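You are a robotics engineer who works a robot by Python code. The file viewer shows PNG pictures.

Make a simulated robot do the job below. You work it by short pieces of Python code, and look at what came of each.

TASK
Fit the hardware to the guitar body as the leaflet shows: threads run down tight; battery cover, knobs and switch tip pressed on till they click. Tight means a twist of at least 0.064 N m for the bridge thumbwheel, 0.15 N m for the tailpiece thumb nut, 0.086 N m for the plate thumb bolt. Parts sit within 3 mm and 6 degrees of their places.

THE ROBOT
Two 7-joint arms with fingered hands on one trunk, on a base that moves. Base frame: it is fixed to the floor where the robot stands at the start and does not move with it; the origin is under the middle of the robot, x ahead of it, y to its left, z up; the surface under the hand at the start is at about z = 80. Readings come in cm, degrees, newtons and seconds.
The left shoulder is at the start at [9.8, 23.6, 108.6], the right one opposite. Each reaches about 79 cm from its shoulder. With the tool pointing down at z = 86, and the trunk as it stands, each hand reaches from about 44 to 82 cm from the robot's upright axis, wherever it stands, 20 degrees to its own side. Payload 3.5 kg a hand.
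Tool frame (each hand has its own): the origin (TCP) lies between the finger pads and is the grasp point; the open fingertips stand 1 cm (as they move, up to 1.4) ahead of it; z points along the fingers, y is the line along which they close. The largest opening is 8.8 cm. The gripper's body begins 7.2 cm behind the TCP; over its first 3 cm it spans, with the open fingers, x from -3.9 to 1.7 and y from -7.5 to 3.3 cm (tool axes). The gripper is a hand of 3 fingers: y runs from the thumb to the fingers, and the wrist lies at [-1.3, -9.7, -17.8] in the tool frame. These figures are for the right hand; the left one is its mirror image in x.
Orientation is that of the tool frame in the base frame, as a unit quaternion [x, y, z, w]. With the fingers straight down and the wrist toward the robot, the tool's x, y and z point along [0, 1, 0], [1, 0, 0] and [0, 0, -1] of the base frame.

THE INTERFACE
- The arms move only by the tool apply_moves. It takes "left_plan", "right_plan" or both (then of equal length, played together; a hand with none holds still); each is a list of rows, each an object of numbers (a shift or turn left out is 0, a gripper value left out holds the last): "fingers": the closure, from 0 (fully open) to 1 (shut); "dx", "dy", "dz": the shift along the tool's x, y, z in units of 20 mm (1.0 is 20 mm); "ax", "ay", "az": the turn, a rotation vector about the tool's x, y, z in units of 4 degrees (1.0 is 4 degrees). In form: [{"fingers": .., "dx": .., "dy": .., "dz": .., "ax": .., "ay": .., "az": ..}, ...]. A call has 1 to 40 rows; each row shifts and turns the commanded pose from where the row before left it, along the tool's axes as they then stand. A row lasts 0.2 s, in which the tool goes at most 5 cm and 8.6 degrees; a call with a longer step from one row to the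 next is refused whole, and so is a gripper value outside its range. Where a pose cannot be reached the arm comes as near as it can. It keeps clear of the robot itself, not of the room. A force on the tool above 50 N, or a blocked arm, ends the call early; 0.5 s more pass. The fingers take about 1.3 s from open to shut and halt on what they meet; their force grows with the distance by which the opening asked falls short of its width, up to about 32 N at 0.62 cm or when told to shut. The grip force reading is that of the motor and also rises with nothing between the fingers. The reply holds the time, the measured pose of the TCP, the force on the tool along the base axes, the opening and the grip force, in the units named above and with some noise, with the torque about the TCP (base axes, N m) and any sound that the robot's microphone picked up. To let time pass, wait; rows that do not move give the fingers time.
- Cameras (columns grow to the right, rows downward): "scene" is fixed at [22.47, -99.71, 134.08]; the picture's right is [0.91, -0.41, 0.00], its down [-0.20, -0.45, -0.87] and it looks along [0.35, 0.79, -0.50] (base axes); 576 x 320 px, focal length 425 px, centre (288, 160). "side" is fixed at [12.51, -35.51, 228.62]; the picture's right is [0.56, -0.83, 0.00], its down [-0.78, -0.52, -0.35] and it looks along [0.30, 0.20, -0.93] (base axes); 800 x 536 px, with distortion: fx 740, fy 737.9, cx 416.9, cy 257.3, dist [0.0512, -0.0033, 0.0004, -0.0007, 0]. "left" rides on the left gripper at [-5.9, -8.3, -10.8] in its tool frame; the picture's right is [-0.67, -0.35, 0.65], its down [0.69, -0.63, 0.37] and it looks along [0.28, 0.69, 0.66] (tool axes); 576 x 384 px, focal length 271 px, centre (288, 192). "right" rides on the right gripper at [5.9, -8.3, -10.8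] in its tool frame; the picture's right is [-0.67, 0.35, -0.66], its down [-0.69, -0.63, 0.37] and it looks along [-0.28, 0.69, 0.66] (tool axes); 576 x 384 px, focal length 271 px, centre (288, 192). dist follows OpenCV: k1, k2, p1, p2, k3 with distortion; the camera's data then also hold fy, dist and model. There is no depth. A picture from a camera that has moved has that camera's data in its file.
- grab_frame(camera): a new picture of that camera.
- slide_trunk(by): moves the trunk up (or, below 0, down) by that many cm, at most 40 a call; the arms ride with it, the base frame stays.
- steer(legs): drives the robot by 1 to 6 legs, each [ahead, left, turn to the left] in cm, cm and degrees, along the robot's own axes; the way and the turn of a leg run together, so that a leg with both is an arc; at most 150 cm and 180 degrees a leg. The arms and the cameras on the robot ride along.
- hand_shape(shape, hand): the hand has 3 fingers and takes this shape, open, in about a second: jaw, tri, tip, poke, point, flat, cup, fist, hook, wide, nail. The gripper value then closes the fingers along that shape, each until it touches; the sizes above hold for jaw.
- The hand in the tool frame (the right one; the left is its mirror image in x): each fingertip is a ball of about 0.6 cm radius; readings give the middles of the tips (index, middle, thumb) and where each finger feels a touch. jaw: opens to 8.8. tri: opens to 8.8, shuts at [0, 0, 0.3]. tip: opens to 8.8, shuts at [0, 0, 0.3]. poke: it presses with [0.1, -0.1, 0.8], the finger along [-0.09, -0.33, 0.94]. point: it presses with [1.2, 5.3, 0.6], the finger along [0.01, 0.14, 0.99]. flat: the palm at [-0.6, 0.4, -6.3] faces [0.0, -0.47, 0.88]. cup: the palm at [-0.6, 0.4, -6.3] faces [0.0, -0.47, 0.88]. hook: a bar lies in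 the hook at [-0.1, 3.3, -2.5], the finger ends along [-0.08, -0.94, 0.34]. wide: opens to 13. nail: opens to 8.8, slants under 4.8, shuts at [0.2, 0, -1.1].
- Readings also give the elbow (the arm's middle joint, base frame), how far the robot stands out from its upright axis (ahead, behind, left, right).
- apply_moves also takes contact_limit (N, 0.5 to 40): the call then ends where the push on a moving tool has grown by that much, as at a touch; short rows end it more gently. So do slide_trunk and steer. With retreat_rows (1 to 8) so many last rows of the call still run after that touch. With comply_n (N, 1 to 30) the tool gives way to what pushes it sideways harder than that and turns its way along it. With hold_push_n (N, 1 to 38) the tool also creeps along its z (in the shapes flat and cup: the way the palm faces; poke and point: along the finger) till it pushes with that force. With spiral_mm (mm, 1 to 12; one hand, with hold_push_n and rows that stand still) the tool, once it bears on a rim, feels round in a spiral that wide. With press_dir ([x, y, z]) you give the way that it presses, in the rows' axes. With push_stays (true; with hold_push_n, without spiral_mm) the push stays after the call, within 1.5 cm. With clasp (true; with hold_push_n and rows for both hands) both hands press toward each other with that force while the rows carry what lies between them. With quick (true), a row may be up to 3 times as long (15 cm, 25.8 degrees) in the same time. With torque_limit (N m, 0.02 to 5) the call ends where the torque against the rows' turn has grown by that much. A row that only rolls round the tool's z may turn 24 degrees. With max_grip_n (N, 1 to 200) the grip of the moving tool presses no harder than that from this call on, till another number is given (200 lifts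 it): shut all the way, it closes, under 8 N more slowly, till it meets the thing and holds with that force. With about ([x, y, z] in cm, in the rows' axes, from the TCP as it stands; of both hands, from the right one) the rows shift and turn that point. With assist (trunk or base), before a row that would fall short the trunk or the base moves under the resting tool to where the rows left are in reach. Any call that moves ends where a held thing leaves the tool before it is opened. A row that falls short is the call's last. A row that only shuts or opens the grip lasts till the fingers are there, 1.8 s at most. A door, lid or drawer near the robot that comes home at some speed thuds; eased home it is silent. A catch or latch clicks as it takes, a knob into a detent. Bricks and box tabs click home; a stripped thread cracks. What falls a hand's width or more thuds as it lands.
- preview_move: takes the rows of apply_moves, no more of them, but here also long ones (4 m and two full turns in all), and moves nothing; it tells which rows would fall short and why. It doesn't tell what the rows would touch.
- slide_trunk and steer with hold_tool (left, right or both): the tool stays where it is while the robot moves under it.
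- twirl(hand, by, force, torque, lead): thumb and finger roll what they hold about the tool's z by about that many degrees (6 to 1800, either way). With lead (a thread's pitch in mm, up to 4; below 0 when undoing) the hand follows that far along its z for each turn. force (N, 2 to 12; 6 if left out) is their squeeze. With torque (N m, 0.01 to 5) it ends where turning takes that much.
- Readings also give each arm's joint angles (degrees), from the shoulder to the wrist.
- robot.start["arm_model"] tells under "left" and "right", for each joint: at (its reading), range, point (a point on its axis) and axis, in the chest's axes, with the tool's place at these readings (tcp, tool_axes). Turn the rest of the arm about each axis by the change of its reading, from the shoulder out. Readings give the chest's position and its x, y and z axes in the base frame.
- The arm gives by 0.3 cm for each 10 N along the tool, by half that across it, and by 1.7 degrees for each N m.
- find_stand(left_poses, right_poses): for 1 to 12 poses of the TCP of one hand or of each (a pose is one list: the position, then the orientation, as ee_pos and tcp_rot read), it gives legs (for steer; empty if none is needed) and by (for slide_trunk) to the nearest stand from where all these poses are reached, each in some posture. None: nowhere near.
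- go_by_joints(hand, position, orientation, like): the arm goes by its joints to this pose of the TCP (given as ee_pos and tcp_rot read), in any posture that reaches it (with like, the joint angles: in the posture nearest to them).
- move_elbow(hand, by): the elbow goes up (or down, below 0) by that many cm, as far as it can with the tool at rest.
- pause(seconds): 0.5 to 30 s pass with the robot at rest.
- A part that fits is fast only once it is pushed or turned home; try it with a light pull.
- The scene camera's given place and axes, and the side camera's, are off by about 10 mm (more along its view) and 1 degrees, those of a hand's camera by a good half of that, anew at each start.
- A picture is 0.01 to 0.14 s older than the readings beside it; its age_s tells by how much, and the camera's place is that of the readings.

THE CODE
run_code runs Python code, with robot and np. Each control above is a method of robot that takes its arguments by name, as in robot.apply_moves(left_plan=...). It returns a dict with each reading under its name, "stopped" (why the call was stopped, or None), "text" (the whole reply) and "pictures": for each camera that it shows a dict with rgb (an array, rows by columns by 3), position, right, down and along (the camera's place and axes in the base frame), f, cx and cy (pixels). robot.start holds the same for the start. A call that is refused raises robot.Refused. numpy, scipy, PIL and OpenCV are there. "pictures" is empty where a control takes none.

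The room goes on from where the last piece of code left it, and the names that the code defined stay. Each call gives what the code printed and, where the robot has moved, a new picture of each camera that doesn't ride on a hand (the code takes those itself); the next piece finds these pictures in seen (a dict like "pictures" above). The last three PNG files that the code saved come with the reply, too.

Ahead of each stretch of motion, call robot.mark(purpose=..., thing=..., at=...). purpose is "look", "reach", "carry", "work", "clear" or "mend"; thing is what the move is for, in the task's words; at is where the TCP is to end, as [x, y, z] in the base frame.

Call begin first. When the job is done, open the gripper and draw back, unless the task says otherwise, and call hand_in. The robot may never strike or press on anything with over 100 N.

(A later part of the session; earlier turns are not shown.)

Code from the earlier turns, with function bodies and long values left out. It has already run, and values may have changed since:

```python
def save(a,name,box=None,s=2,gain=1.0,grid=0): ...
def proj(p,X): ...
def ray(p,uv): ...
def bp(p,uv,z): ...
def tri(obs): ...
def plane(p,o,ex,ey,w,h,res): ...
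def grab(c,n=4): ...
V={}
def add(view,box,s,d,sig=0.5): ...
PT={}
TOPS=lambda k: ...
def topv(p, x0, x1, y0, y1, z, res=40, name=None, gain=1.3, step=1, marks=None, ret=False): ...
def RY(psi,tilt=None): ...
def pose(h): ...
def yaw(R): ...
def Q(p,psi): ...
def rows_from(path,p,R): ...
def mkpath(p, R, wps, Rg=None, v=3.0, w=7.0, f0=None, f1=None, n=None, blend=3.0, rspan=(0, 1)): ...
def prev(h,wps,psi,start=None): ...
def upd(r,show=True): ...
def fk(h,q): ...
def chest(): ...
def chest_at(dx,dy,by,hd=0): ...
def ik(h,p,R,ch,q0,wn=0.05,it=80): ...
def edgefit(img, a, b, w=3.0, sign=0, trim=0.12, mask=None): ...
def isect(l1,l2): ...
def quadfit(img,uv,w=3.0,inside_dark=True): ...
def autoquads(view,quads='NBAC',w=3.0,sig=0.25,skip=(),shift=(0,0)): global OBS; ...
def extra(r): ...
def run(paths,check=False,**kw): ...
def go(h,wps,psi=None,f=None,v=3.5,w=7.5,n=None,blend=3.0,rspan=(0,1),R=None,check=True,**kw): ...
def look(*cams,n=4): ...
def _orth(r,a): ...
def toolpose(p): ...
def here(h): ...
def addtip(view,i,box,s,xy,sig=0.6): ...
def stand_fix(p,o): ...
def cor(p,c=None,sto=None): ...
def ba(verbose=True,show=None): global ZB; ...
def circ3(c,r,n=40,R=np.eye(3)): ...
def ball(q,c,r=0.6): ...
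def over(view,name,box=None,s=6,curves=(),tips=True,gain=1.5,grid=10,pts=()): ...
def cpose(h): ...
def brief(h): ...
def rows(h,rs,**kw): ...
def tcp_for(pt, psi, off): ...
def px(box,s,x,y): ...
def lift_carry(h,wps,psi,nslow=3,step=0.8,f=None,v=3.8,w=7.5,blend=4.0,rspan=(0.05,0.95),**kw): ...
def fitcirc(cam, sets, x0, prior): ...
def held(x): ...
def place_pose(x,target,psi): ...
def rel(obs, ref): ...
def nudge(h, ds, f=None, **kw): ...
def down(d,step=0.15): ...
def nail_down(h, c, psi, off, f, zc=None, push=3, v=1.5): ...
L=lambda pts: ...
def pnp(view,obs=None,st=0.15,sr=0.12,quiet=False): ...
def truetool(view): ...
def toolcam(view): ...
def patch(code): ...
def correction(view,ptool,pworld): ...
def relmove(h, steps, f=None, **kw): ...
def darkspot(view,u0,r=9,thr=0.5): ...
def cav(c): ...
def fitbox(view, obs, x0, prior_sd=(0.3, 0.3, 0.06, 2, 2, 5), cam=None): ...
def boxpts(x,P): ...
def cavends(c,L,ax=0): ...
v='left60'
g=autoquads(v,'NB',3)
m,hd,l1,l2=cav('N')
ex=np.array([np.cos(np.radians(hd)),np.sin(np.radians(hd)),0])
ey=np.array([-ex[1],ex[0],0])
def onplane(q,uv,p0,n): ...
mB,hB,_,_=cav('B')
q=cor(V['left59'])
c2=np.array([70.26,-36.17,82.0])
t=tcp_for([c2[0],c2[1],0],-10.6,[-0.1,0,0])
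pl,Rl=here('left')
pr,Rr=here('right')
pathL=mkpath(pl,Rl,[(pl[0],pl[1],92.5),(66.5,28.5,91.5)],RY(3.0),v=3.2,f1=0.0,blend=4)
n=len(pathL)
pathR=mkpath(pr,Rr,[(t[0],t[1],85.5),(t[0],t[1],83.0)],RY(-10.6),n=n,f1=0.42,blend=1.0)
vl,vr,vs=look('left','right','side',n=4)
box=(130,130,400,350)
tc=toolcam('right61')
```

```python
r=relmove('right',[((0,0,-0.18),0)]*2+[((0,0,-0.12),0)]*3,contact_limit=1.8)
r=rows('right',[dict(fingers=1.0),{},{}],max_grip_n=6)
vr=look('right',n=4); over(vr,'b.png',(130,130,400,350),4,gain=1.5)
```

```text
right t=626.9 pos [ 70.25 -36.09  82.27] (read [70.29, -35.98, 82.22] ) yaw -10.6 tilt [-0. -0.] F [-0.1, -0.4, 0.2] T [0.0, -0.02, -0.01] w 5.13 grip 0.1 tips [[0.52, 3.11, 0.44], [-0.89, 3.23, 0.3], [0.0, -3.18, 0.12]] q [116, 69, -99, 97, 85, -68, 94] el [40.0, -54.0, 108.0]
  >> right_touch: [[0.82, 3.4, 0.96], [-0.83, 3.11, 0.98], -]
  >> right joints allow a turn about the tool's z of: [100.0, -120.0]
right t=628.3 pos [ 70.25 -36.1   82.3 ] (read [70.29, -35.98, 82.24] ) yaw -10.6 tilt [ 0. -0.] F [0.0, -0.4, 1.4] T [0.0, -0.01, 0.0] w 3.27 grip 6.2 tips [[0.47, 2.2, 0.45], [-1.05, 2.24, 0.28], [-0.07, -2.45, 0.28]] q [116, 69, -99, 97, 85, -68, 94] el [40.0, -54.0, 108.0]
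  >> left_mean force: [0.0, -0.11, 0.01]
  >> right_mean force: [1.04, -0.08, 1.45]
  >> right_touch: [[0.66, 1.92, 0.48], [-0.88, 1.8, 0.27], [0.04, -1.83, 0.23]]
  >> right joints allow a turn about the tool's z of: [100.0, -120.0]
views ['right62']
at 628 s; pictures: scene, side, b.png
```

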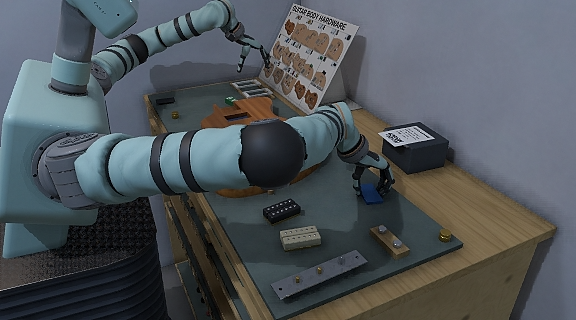

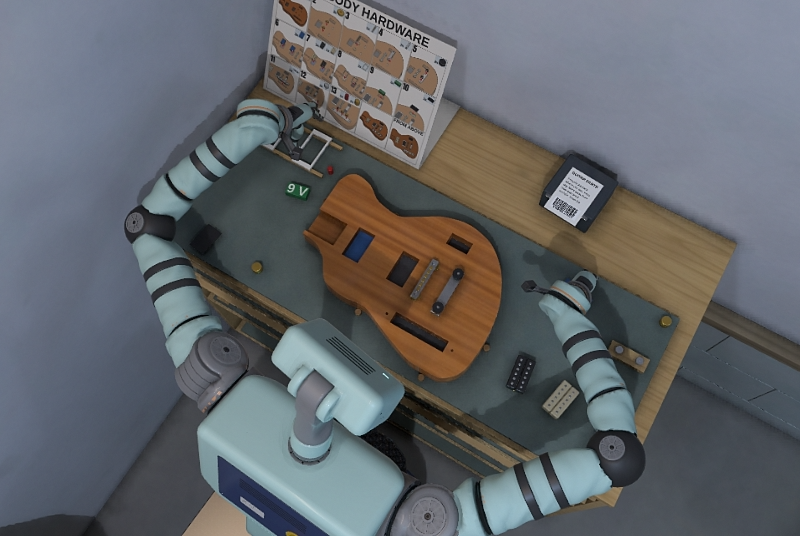

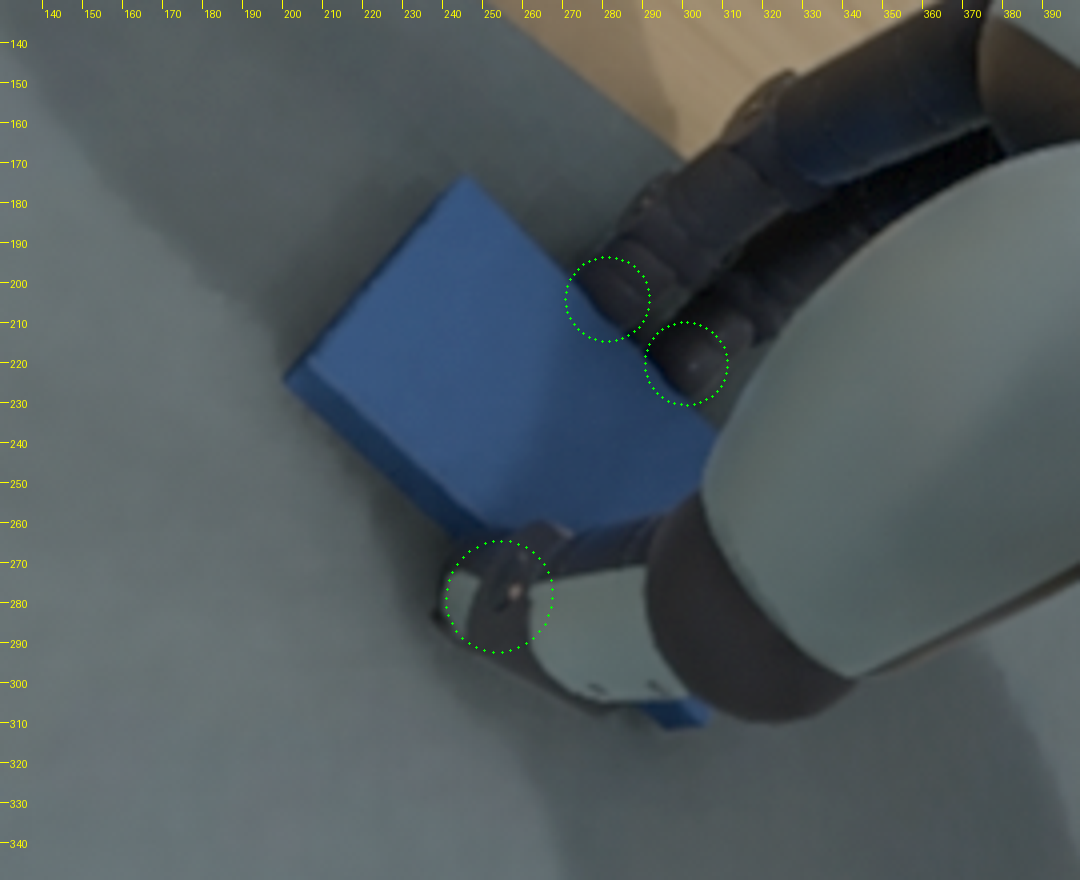

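```python
mB,hB,_,_=cav('B'); print(mB,hB)
t=tcp_for([mB[0],mB[1],0],93.1,[-0.16,0.02,0])
robot.mark(purpose='carry',thing='second foam pad',at=[t[0],t[1],86.5])
r=lift_carry('right',[91.5,(t[0],t[1],91.5),(t[0],t[1],86.9)],93.1,nslow=2,rspan=(0.05,0.85))
vr=look('right',n=5); over(vr,'b.png',(130,130,400,350),4,gain=1.5); save(V[vr],'a.png',None,2,1.4)
g=autoquads(vr,'NBAC',4); print(g.keys())
```

```text
[54.26 -3.99 85.46] 3.1032328700730845
right t=633.5 pos [54.22 -3.88 86.83] (read [54.34, -3.9, 86.8] ) yaw 93.2 tilt [ 0.1 -0. ] F [0.1, 0.5, -0.3] T [0.05, 0.03, 0.01] w 3.27 grip 5.9 tips [[0.54, 2.15, 0.22], [-1.05, 2.24, 0.28], [-0.07, -2.45, 0.28]] q [112, 39, -75, 91, 126, -64, -2] el [47.0, -41.0, 104.0]
  >> right_touch: [[0.57, 1.82, 0.22], [-0.98, 1.69, 0.34], [-0.01, -2.08, 0.26]]
  >> right joints allow a turn about the tool's z of: [130.0, -60.0]
views ['right63']
dict_keys(['Nnr', 'Nnl', 'Bnr'])
at 633 s; pictures: scene, side, b.png, a.png
```

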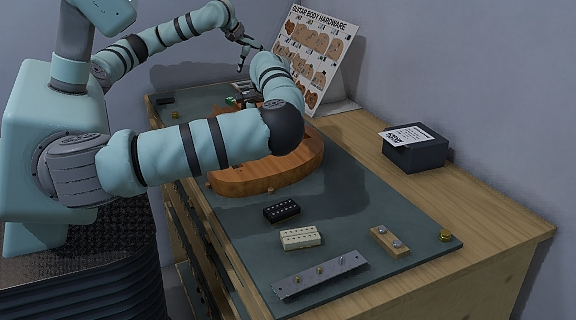

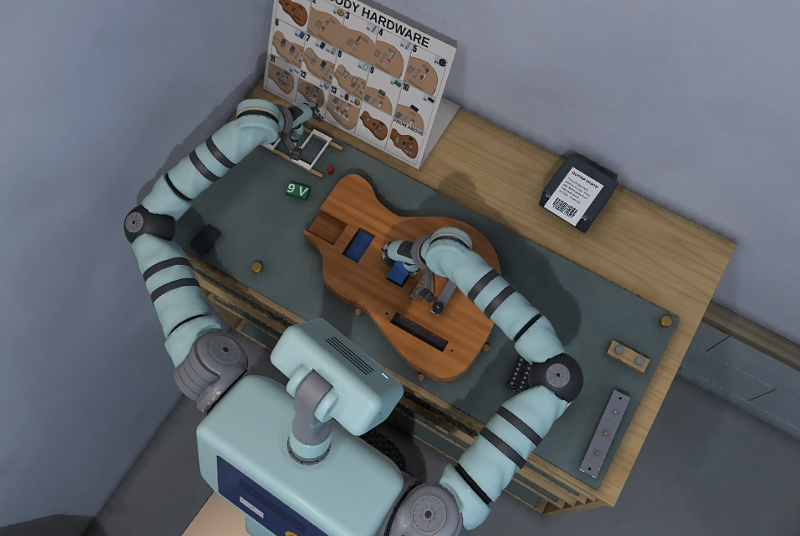

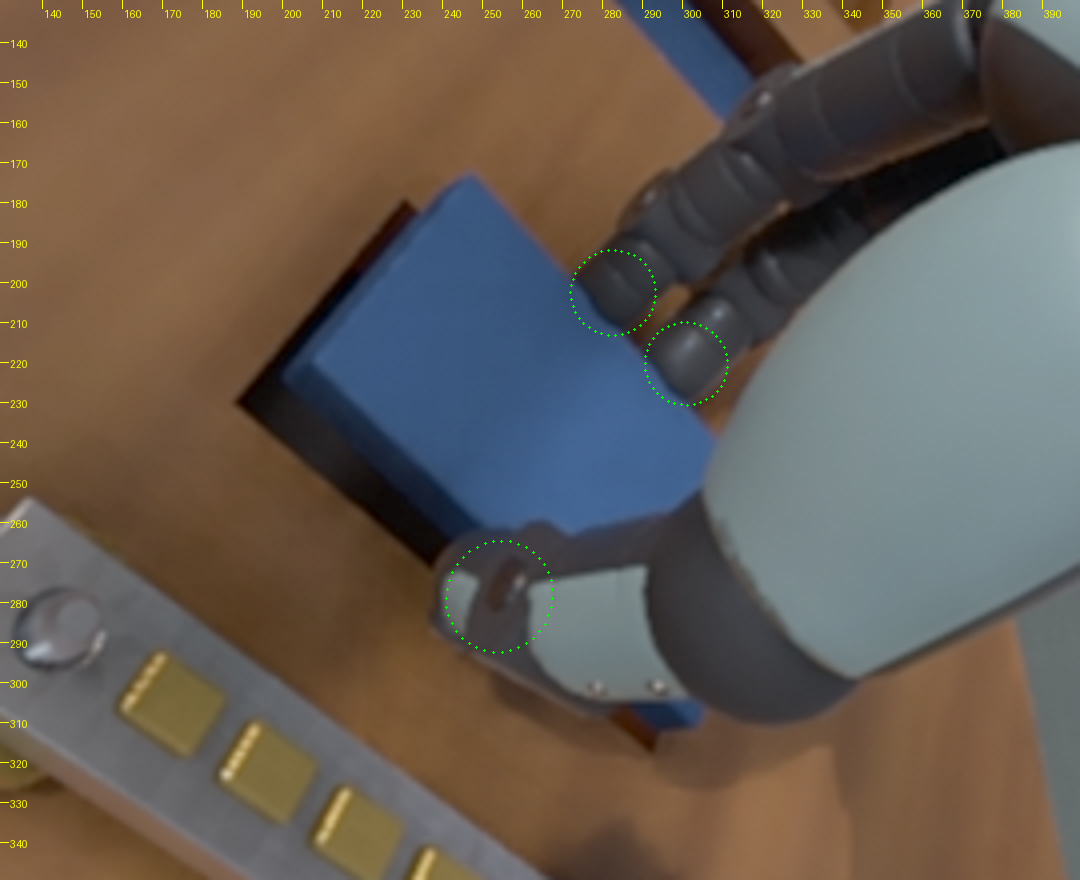

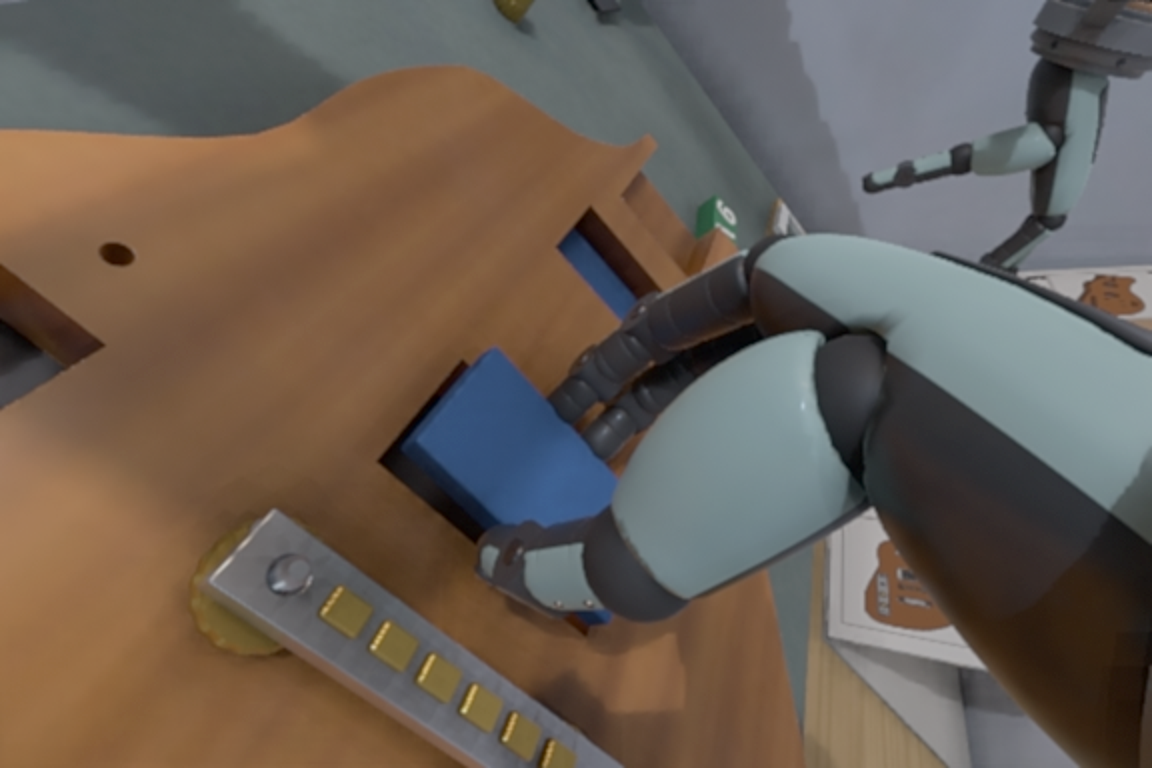

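```python
save(V['right63'],'a.png',(180,160,320,325),7,1.9,10)
```

```text
at 633 s; pictures: a.png
```

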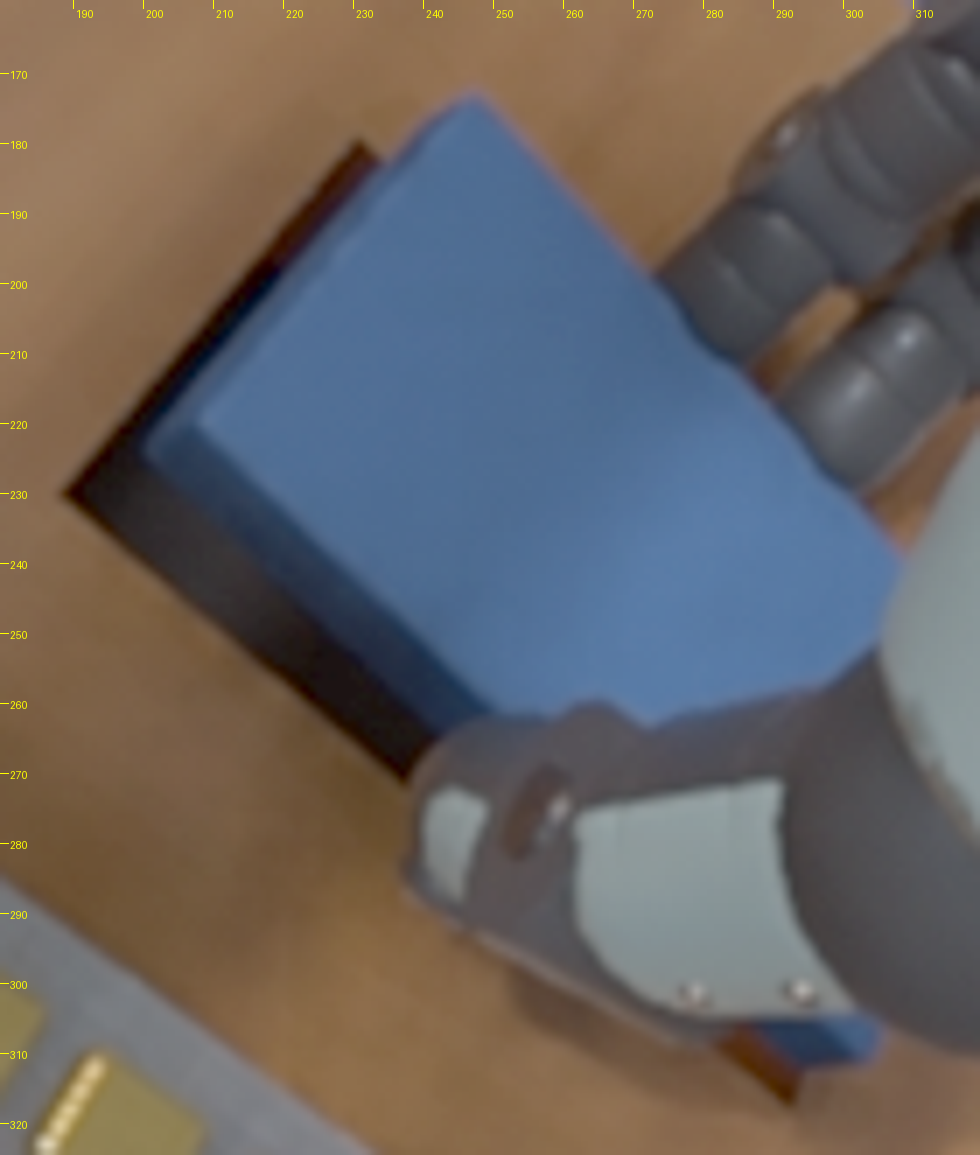

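```python
box=(180,160,320,325); v='right63'
add(v,box,7,{'Bnl':(358,138),'Bfr':(794,1109)},0.5)
add(v,(0,0),2,{'HL':(117,254),'Cfl':(105,345)},0.6)
pnp(v)
L,W,H=6.72/2,3.64/2,0.75/2
x=fitbox(v,[((L,W,-H),px(box,7,476,86)),((L,-W,-H),px(box,7,198,422)),((L,-W,H),px(box,7,142,455)),((-L,-W,H),px(box,7,808,1068)),((-L,-W,-H),px(box,7,872,1060))],[-0.16,0,0.62,0,0,0],(0.3,0.3,0.08,3,3,5))
P=boxpts(x,[(L,0,H),(-L,0,H)]); print(P)
w=cavends('B',L); d,a=correction(v,P,[w[1],w[0]])
tp,R=truetool(v); print(tp,[ (tp+R@p).round(2) for p in boxpts(x,[(L,W,H),(L,-W,H),(-L,W,H),(-L,-W,H)])])
```

```text
right63 pnp shift [-0.04  0.12 -0.04] rot [-0.    0.04  0.13] res {'Nnr': [-0.1, 0.4], 'Nnl': [0.3, -0.3], 'Bnr': [-0.5, 0.5], 'Bnl': [0.2, -0.4], 'Bfr': [-0.1, -0.1], 'HL': [0.1, -0.3], 'Cfl': [0.5, -0.3]}
fit [-0.11 -0.1   0.6  -0.63  1.84  1.11] sd [0.02 0.03 0.04 0.83 0.64 0.37] res [ 0.1  0.3 -0.1  0.  -0.1 -0.2 -0.6 -0.3  0.6  0.1]
[array([ 3.26, -0.03,  0.87]), array([-3.45, -0.16,  1.09])]
now [[50.92, -3.97, 85.92], [57.63, -3.74, 85.71]] want [[50.91, -4.17, 85.46], [57.62, -3.81, 85.46]] shift [-0.01 -0.14  0.  ] turn 1.14
[54.17 -3.76 86.79] [array([50.86, -2.15, 85.95]), array([50.98, -5.79, 85.9 ]), array([57.57, -1.92, 85.73]), array([57.69, -5.56, 85.69])]
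at 633 s; pictures: none, as the robot has not moved
```

```python
r=relmove('right',[((-0.01,-0.13,-0.08),1.0),((0,0,-0.12),0),((0,0,-0.1),0),((0,0,-0.06),0)],contact_limit=1.8)
vr=look('right',n=4); save(V[vr],'a.png',(180,160,320,325),5,1.9,10)
```

```text
right t=634.8 pos [54.11 -4.08 86.55] (read [54.16, -4.04, 86.46] ) yaw 94.1 tilt [-0.  -0.1] F [-0.2, 0.0, 1.4] T [0.03, 0.0, 0.03] w 3.0 grip 6.0 tips [[0.47, 2.18, 0.36], [-0.88, 2.14, 0.33], [0.07, -2.46, 0.28]] q [112, 39, -75, 91, 126, -65, -3] el [46.0, -41.0, 104.0]
  >> right_touch: [[0.64, 1.88, 0.52], [-0.91, 1.64, 0.32], [0.15, -1.9, 0.27]]
  >> right joints allow a turn about the tool's z of: [130.0, -60.0]
views ['right64']
at 635 s; pictures: scene, side, a.png
```

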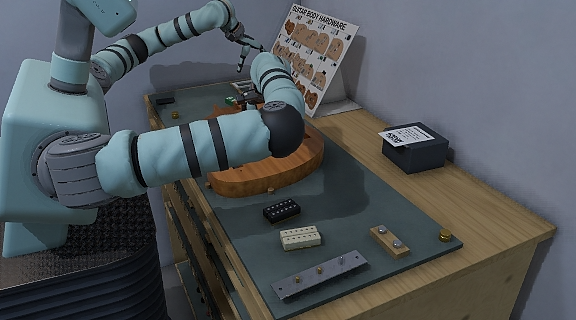

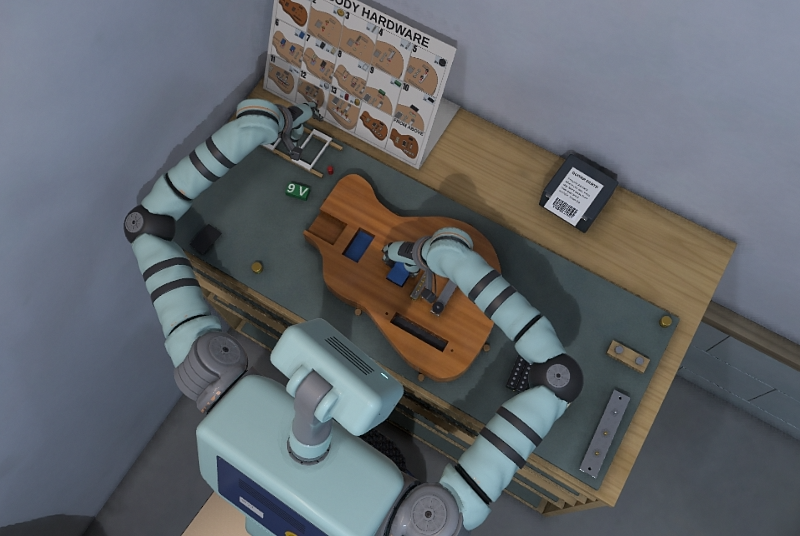

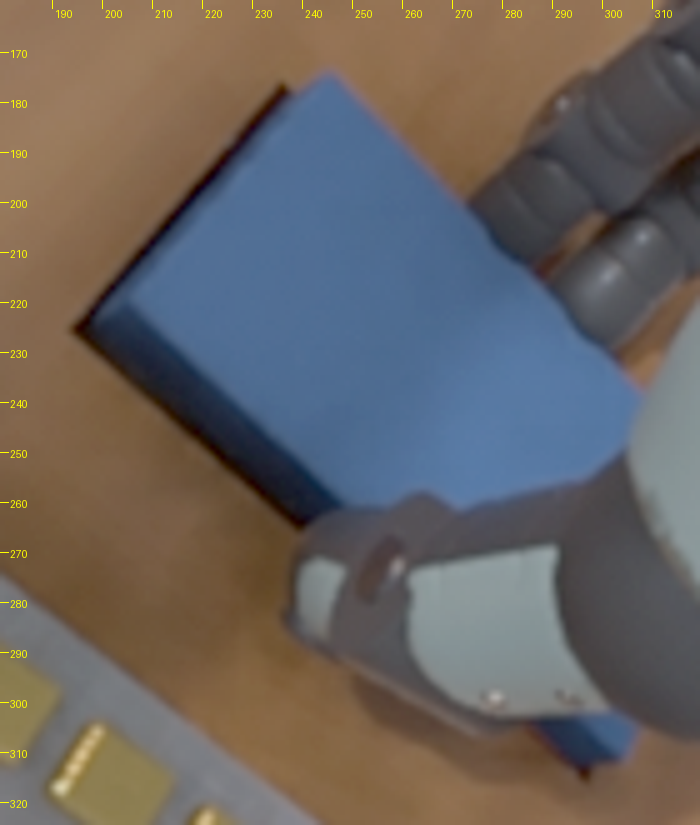

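```python
v='right64'; g=autoquads(v,'NBAC',3); print(g.keys())
add(v,box,5,{'Bnl':(283,84),'Bfr':(587,781),'Bnr':(71,328)},0.5); pnp(v)
x=fitbox(v,[((L,W,-H),px(box,5,330,69)),((L,-W,-H),px(box,5,130,301)),((L,-W,H),px(box,5,88,324)),((-L,-W,H),px(box,5,585,762)),((-L,-W,-H),px(box,5,628,758))],[-0.11,-0.1,0.6,0,0,0],(0.3,0.3,0.08,3,3,5))
P=boxpts(x,[(L,0,H),(-L,0,H)]); d,a=correction(v,P,[w[1],w[0]])
```

```text
dict_keys(['Nnr', 'Nnl'])
right64 pnp shift [ 0.02  0.15 -0.01] rot [-0.05  0.03  0.05] res {'Nnr': [-0.1, 0.5], 'Nnl': [0.2, 0.0], 'Bnl': [0.1, -0.7], 'Bfr': [-0.0, 0.0], 'Bnr': [-0.1, 0.0]}
fit [-0.08 -0.11  0.63 -0.38 -1.17  1.84] sd [0.02 0.03 0.04 0.86 0.71 0.39] res [-0.1 -0.3 -0.5 -0.2  0.7  0.3 -0.7  0.3  0.6 -0.2]
now [[50.88, -4.15, 85.48], [57.59, -3.9, 85.61]] want [[50.91, -4.17, 85.46], [57.62, -3.81, 85.46]] shift [0.03 0.04 0.  ] turn 0.97
at 635 s; pictures: none, as the robot has not moved
```

```python
r=relmove('right',[((0.02,0.03,0.0),0.7)])
r=rows('right',[dict(fingers=0.48),{},{}])
vr=look('right',n=4); save(V[vr],'a.png',(180,160,320,325),5,1.9,10)
```

```text
right t=635.1 pos [54.2  -3.9  86.62] (read [54.16, -4.01, 86.45] ) yaw 94.5 tilt [ 0.1 -0.1] F [0.6, -0.2, 1.9] T [0.0, 0.01, 0.0] w 3.0 grip 6.0 tips [[0.47, 2.18, 0.36], [-0.88, 2.14, 0.33], [0.07, -2.46, 0.28]] q [112, 38, -74, 91, 127, -65, -4] el [46.0, -41.0, 104.0]
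  >> right_touch: [[0.54, 1.96, 0.53], [-0.87, 1.77, 0.27], [0.06, -1.97, 0.3]]
  >> right joints allow a turn about the tool's z of: [130.0, -60.0]
right t=637.0 pos [54.17 -3.9  86.56] (read [54.11, -4.03, 86.42] ) yaw 94.5 tilt [ 0.1 -0.2] F [0.3, -0.3, 0.6] T [0.01, -0.03, -0.02] w 3.95 grip 0.2 tips [[0.52, 2.65, 0.32], [-0.95, 2.57, 0.28], [-0.03, -2.27, 0.23]] q [112, 38, -74, 91, 127, -65, -4] el [46.0, -41.0, 104.0]
  >> left_mean force: [0.08, 0.05, -0.09]
  >> right_mean force: [0.29, -0.32, 0.98]
  >> right joints allow a turn about the tool's z of: [130.0, -60.0]
views ['right65']
at 637 s; pictures: scene, side, a.png
```

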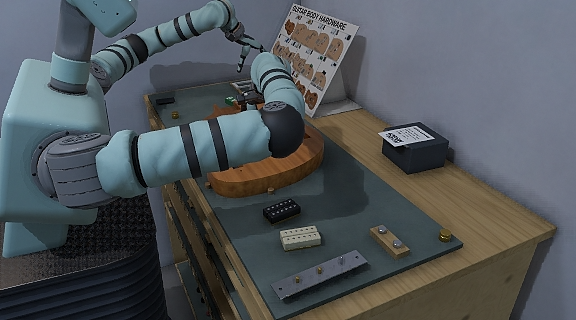

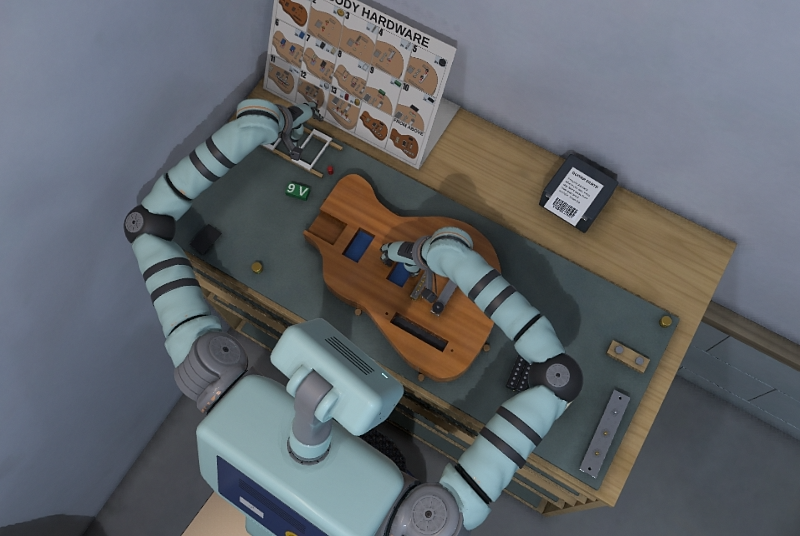

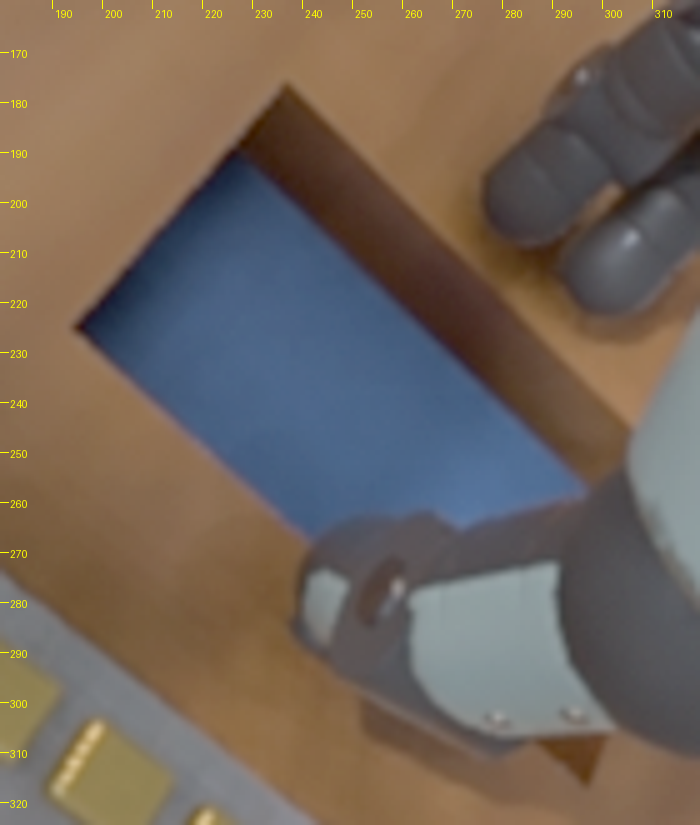

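```python
v='right65'; g=autoquads(v,'NBAC',3); add(v,box,5,{'Bnl':(287,82),'Bfr':(588,787),'Bnr':(71,328)},0.5); pnp(v)
q=cor(V[v])
for uv in [(238,150),(400,305),(587,485)]: print(onplane(q,px(box,5,*uv),mB+ey*3.64/2,ey))
topv(V['side61'],42,58,-50,-29,83.2,res=50,name='a.png',gain=1.6)
vs=look('scene',n=6); save(V[vs],'b.png',(250,185,340,260),11,1.8,10)
print([k for k in V if k.startswith('right')])
```

```text
right65 pnp shift [-0.06  0.02 -0.06] rot [-0.02 -0.01  0.04] res {'Nnr': [-0.4, 0.5], 'Nnl': [0.3, -0.2], 'Bnl': [0.1, -0.2], 'Bfr': [-0.1, 0.2], 'Bnr': [0.2, 0.0]}
[50.89 -2.35 84.13]
[53.58 -2.21 84.18]
[57.   -2.02 84.24]
views ['scene66']
['right0', 'right1', 'right2', 'right3', 'right9', 'right10', 'right11', 'right12', 'right14', 'right15', 'right16', 'right20', 'right28', 'right31', 'right32', 'right33', 'right34', 'right35', 'right36', 'right37', 'right38', 'right39', 'right40', 'right41', 'right42', 'right43', 'right44', 'right45', 'right46', 'right47', 'right48', 'right49', 'right50', 'right51', 'right52', 'right54', 'right59', 'right61', 'right62', 'right63', 'right64', 'right65']
at 637 s; pictures: a.png, b.png
```

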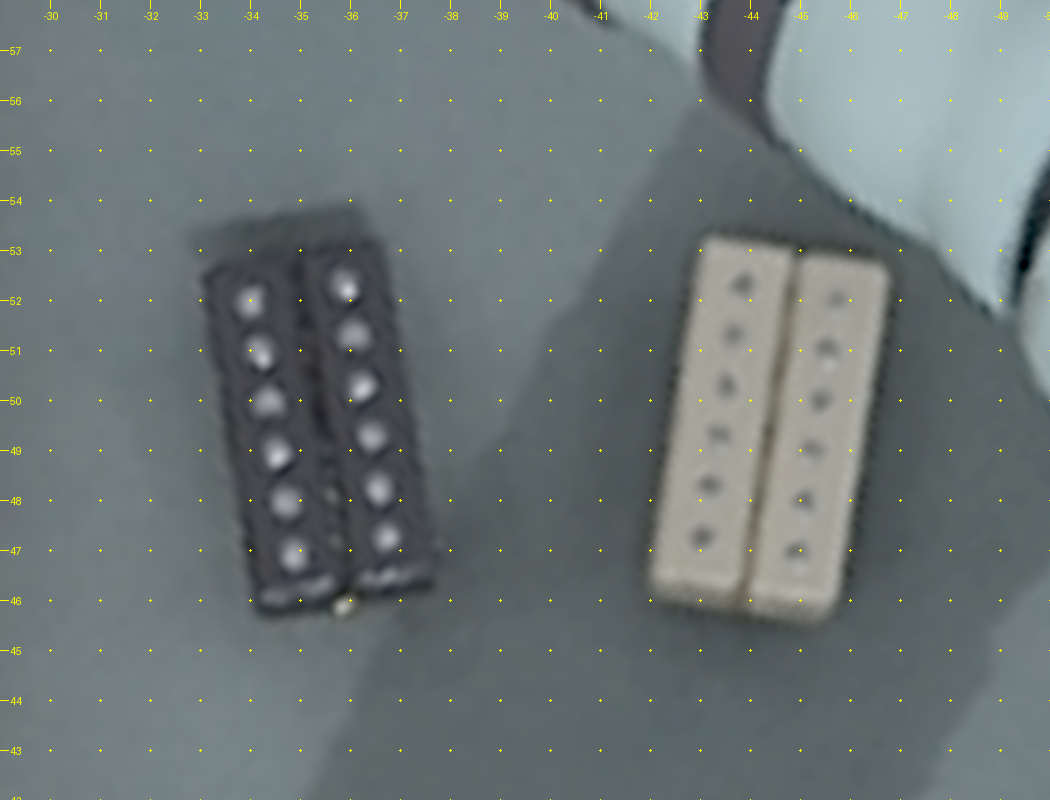

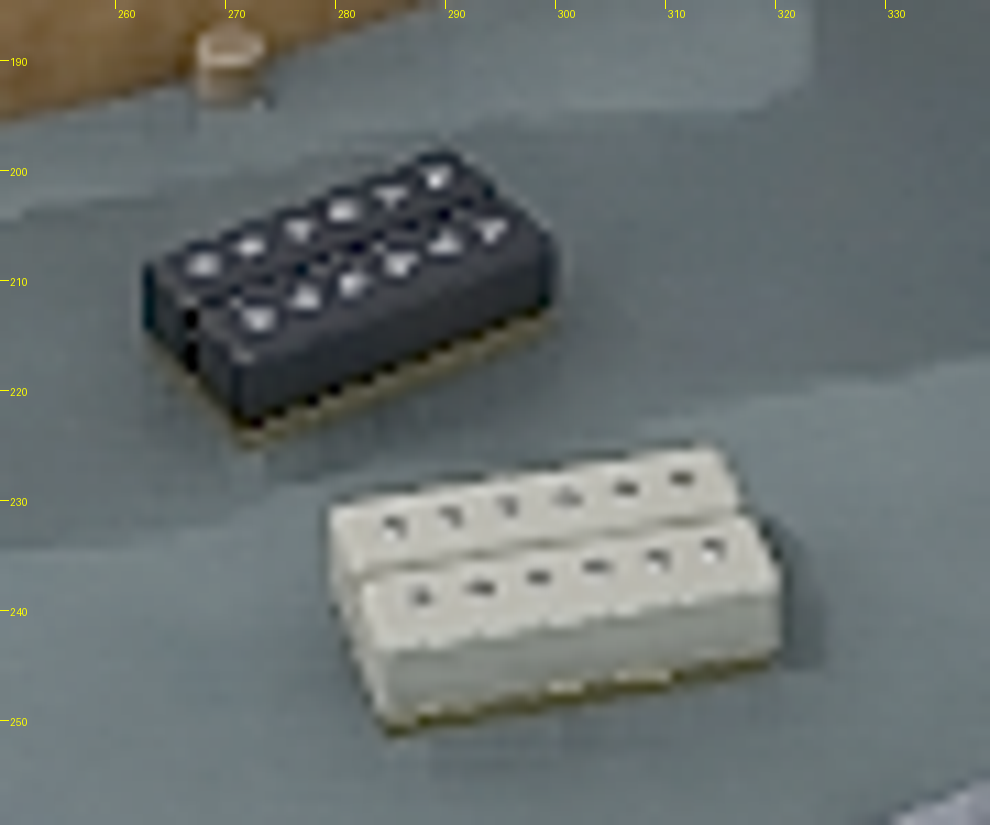

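```python
qs=cor(V['side61']); qc=cor(V['scene66'])
def tv2px(q,u,v,x1,y1,z,res): return proj(q,[x1-v/res,y1-u/res,z])[0]
bb=(250,185,340,260)
sets={'black':[((250,301),(437,178)),((294,554),(203,264)),((345,287),(491,230)),((387,538),(258,319))],
      'cream':[((743,284),(682,478)),((702,537),(396,524)),((837,299),(713,548)),((797,551),(421,597))]}
PK={}
for k,l in sets.items():
    X=[]
    for (a,b) in l:
        x_,res=tri([(qs,tv2px(qs,*a,58,-29,83.2,50)),(qc,px(bb,11,*b))]); X.append(x_); print(k,x_,res)
    X=np.array(X); d=(X[0]-X[1])+(X[2]-X[3]); PK[k]=(X.mean(0),np.degrees(np.arctan2(d[1],d[0]))); print(k,PK[k])
for k in PK:
    c,hd=PK[k]
    print(k,prev('right',[(54.2,-4,92),(c[0],c[1],92),(c[0],c[1],83)],[94,hd+90,hd+90])['text'])
print(prev('right',[(54.2,-4,92),(53.7,6.7,92),(53.7,6.7,86.4)],[94,93,93])['text'])
```

```text
black [ 51.93 -34.    83.41] [array([ 0., -0.]), array([-0.,  0.])]
black [ 46.86 -34.88  83.49] [array([ 0., -0.]), array([-0.1,  0. ])]
black [ 52.2 -35.9  83.4] [array([-0.,  0.]), array([ 0., -0.])]
black [ 47.2  -36.74  83.43] [array([ 0.1, -0.1]), array([-0.1,  0. ])]
black (array([ 49.55, -35.38,  83.43]), np.float64(9.701995616278836))
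cream [ 52.25 -43.84  83.47] [array([-0.,  0.]), array([ 0., -0.])]
cream [ 47.22 -43.03  83.48] [array([ 0.1, -0.1]), array([-0.1,  0. ])]
cream [ 51.93 -45.72  83.47] [array([-0.1,  0.1]), array([ 0.1, -0. ])]
cream [ 46.9  -44.92  83.48] [array([-0.,  0.]), array([ 0.1, -0. ])]
cream (array([ 49.57, -44.38,  83.47]), np.float64(-9.100633064609339))
black every row is in reach
right fingertips at the last pose, as now bent (base frame): [[48.9, -32.8, 82.6], [50.3, -32.4, 82.6], [50.3, -37.9, 82.7]]
cream every row is in reach
right fingertips at the last pose, as now bent (base frame): [[49.9, -41.6, 82.6], [51.3, -41.7, 82.6], [49.5, -46.9, 82.6]]
every row is in reach
right fingertips at the last pose, as now bent (base frame): [[53.1, 9.4, 86.1], [54.5, 9.6, 86.1], [53.9, 4.2, 86.2]]
at 637 s; pictures: scene, side
```

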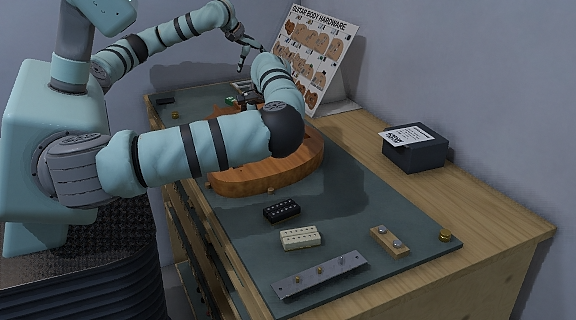

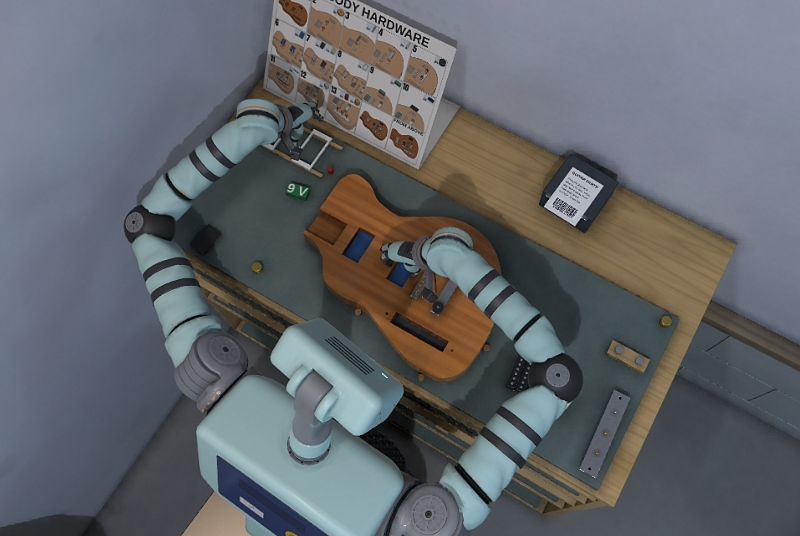

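```python
c,hd=PK['black']; t=tcp_for([c[0],c[1],0],hd+90,[-0.12,-0.05,0])
robot.mark(purpose='reach',thing='black pickup',at=[t[0],t[1],83.3])
p,R=here('right')
path=[(p+[0,0,0.8],R,None),(p+[0,0,2.2],R,None)]
path+=mkpath(p+[0,0,2.2],R,[(p[0],p[1],91.5),(t[0],t[1],90.5),(t[0],t[1],84.8)],RY(hd+90),v=3.8,f1=0.38,blend=4)
r=run({'right':path},True)
vr=look('right',n=5); over(vr,'b.png',(130,130,400,350),4,gain=1.7)
```

```text
right t=640.6 pos [ 49.42 -35.3   84.57] (read [49.48, -35.36, 84.55] ) yaw 99.7 tilt [-0.   0.1] F [-0.1, 0.5, -0.3] T [0.0, 0.0, 0.0] w 5.36 grip 0.1 tips [[0.5, 3.27, 0.28], [-0.93, 3.29, 0.33], [0.04, -3.42, 0.18]] q [86, 90, -63, 115, 152, -78, -40] el [30.0, -64.0, 104.0]
  >> right joints allow a turn about the tool's z of: [90.0, -30.0]
views ['right67']
at 641 s; pictures: scene, side, b.png
```

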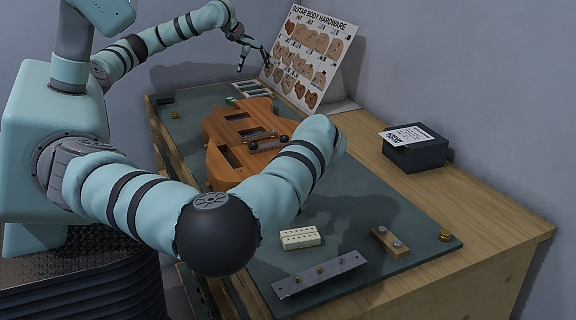

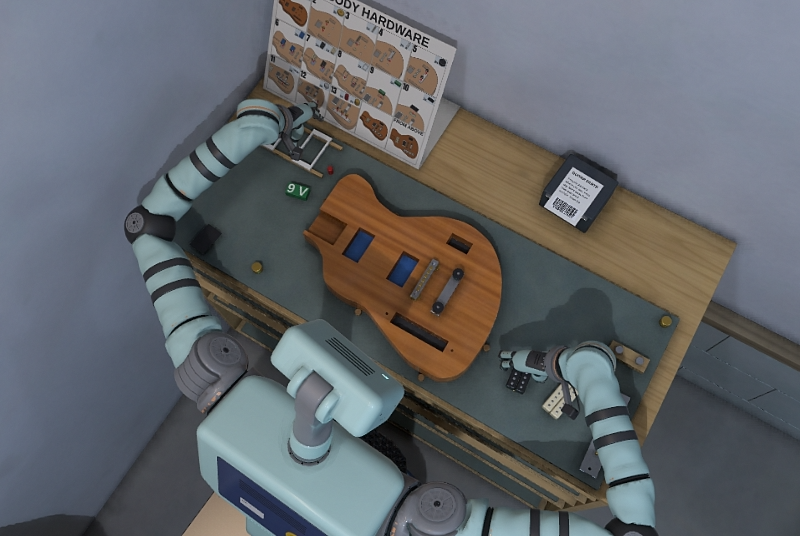

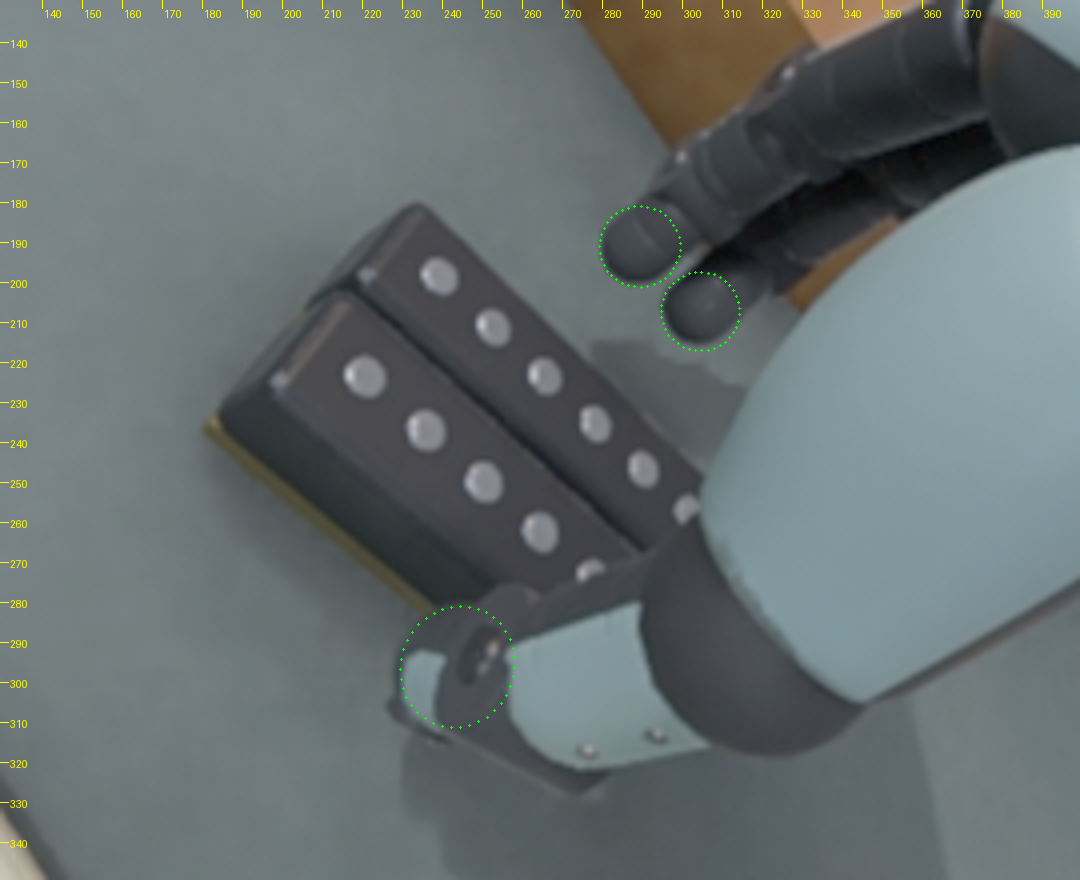

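```python
box=(130,130,400,350); v='right67'; tc=toolcam(v)
zt=84.57-83.45
A=[(439,276),(493,327),(545,376),(595,423),(643,469),(688,510)]; B=[(365,376),(426,430),(484,482),(540,532)]
for l in (A,B):
    print(np.array([bp(tc,px(box,4,*u),zt) for u in l]).round(2).tolist())
print('brass',bp(tc,px(box,4,203,430),zt+2.2),bp(tc,px(box,4,420,612),zt+2.2))
print('top corner',bp(tc,px(box,4,417,201),zt+0.15),bp(tc,px(box,4,703,474),zt+0.15))
```

```text
[[2.49, 0.94, 1.12], [1.47, 0.94, 1.12], [0.45, 0.95, 1.12], [-0.58, 0.95, 1.12], [-1.6, 0.95, 1.12], [-2.59, 0.97, 1.12]]
[[2.5, -0.96, 1.12], [1.47, -0.95, 1.12], [0.45, -0.96, 1.12], [-0.58, -0.96, 1.12]]
brass [ 3.27 -1.74  3.32] [-0.59 -1.78  3.32]
top corner [3.33 1.74 1.27] [-2.7   1.8   1.27]
at 641 s; pictures: none, as the robot has not moved
```

```python
r=relmove('right',[((0,0,-0.45),0),((0,0,-0.5),0),((0,0,-0.32),0)])
r=rows('right',[dict(fingers=1.0),{},{}],max_grip_n=10)
vr=look('right',n=5); over(vr,'b.png',(130,130,400,350),4,gain=1.7)
```

```text
right t=641.8 pos [ 49.53 -35.48  83.36] (read [49.59, -35.43, 83.26] ) yaw 99.7 tilt [-0.  0.] F [-0.2, -0.4, -0.1] T [0.01, -0.01, 0.0] w 5.36 grip 0.0 tips [[0.5, 3.27, 0.28], [-0.93, 3.29, 0.33], [0.04, -3.42, 0.18]] q [84, 90, -63, 115, 150, -76, -42] el [30.0, -63.0, 104.0]
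  >> right joints allow a turn about the tool's z of: [90.0, -30.0]
right t=643.6 pos [ 49.52 -35.48  83.35] (read [49.59, -35.43, 83.25] ) yaw 99.7 tilt [-0.  0.] F [0.6, 1.1, 0.8] T [-0.01, 0.04, -0.01] w 3.33 grip 10.1 tips [[0.59, 2.16, 0.33], [-0.87, 2.24, 0.31], [-0.01, -2.43, 0.21]] q [84, 90, -63, 115, 150, -76, -42] el [30.0, -63.0, 104.0]
  >> left_mean force: [0.2, -0.01, -0.01]
  >> right_mean force: [-0.08, 0.2, 0.23]
  >> right_touch: [[0.52, 1.77, 0.36], [-0.93, 1.8, 0.37], [0.05, -1.98, 0.19]]
  >> right joints allow a turn about the tool's z of: [90.0, -30.0]
views ['right68']
at 644 s; pictures: scene, side, b.png
```

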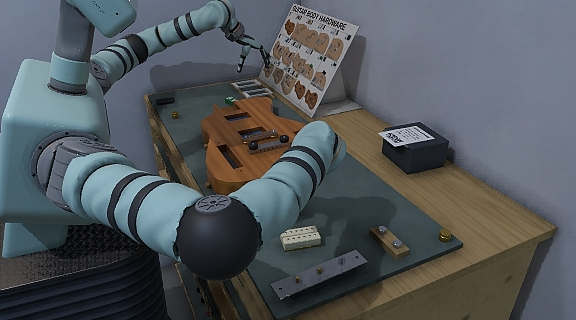

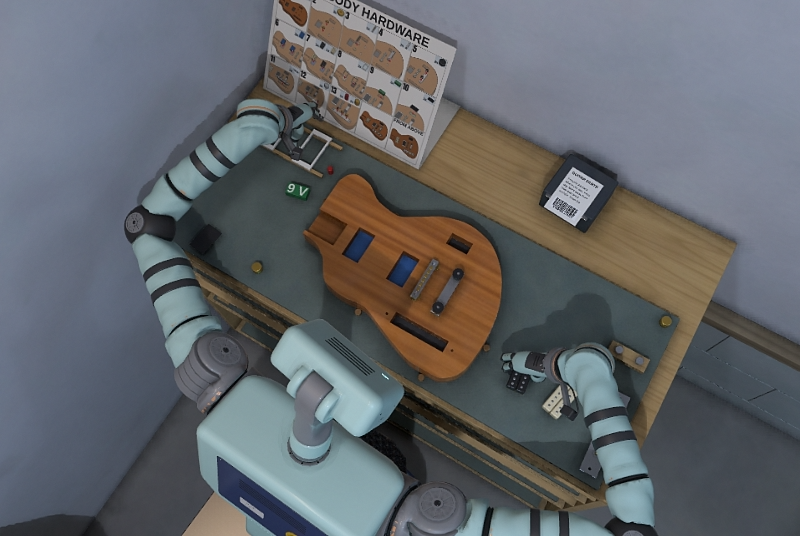

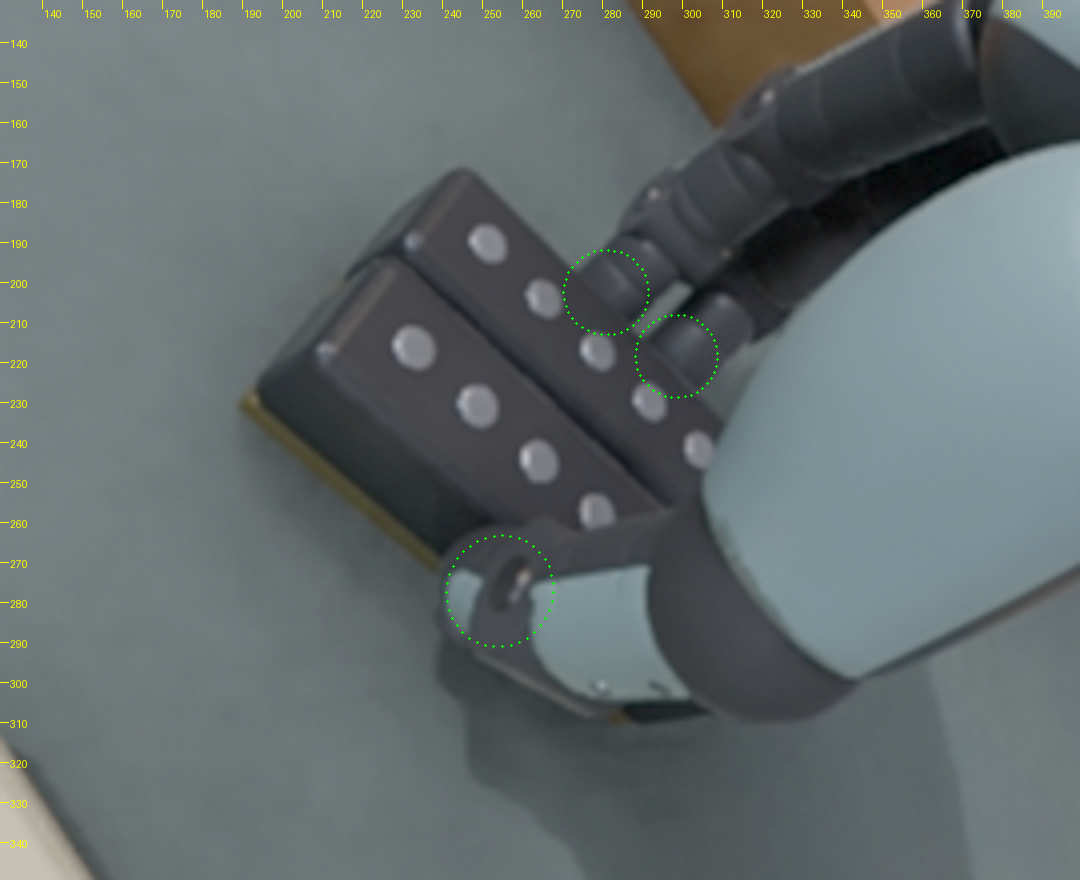

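```python
t=tcp_for([mB[0],mB[1],0],93.1,[-0.03,-0.08,0])
robot.mark(purpose='carry',thing='black pickup',at=[t[0],t[1],86.45])
r=lift_carry('right',[92.5,(t[0],t[1]-0.1,92.5),(t[0],t[1]-0.1,87.95)],93.1,nslow=2)
vr=look('right',n=5); save(V[vr],'a.png',(170,155,325,330),6,1.9,10); save(V[vr],'b.png',None,2,1.4)
g=autoquads(vr,'NBAC',4); print(g.keys())
```

```text
right t=647.2 pos [54.23 -3.92 88.06] (read [54.25, -3.88, 87.94] ) yaw 93.1 tilt [0.1 0.3] F [0.1, -0.9, -1.5] T [0.01, 0.02, 0.01] w 3.28 grip 10.4 tips [[0.59, 2.16, 0.33], [-0.87, 2.24, 0.31], [-0.01, -2.43, 0.21]] q [113, 39, -74, 91, 127, -66, -2] el [46.0, -41.0, 105.0]
  >> right_touch: [[0.48, 1.77, 0.32], [-0.89, 1.84, 0.3], [-0.01, -1.99, 0.25]]
  >> right joints allow a turn about the tool's z of: [140.0, -60.0]
views ['right69']
dict_keys(['Nnr', 'Nnl', 'Bnr', 'Bnl'])
at 647 s; pictures: scene, side, a.png, b.png
```

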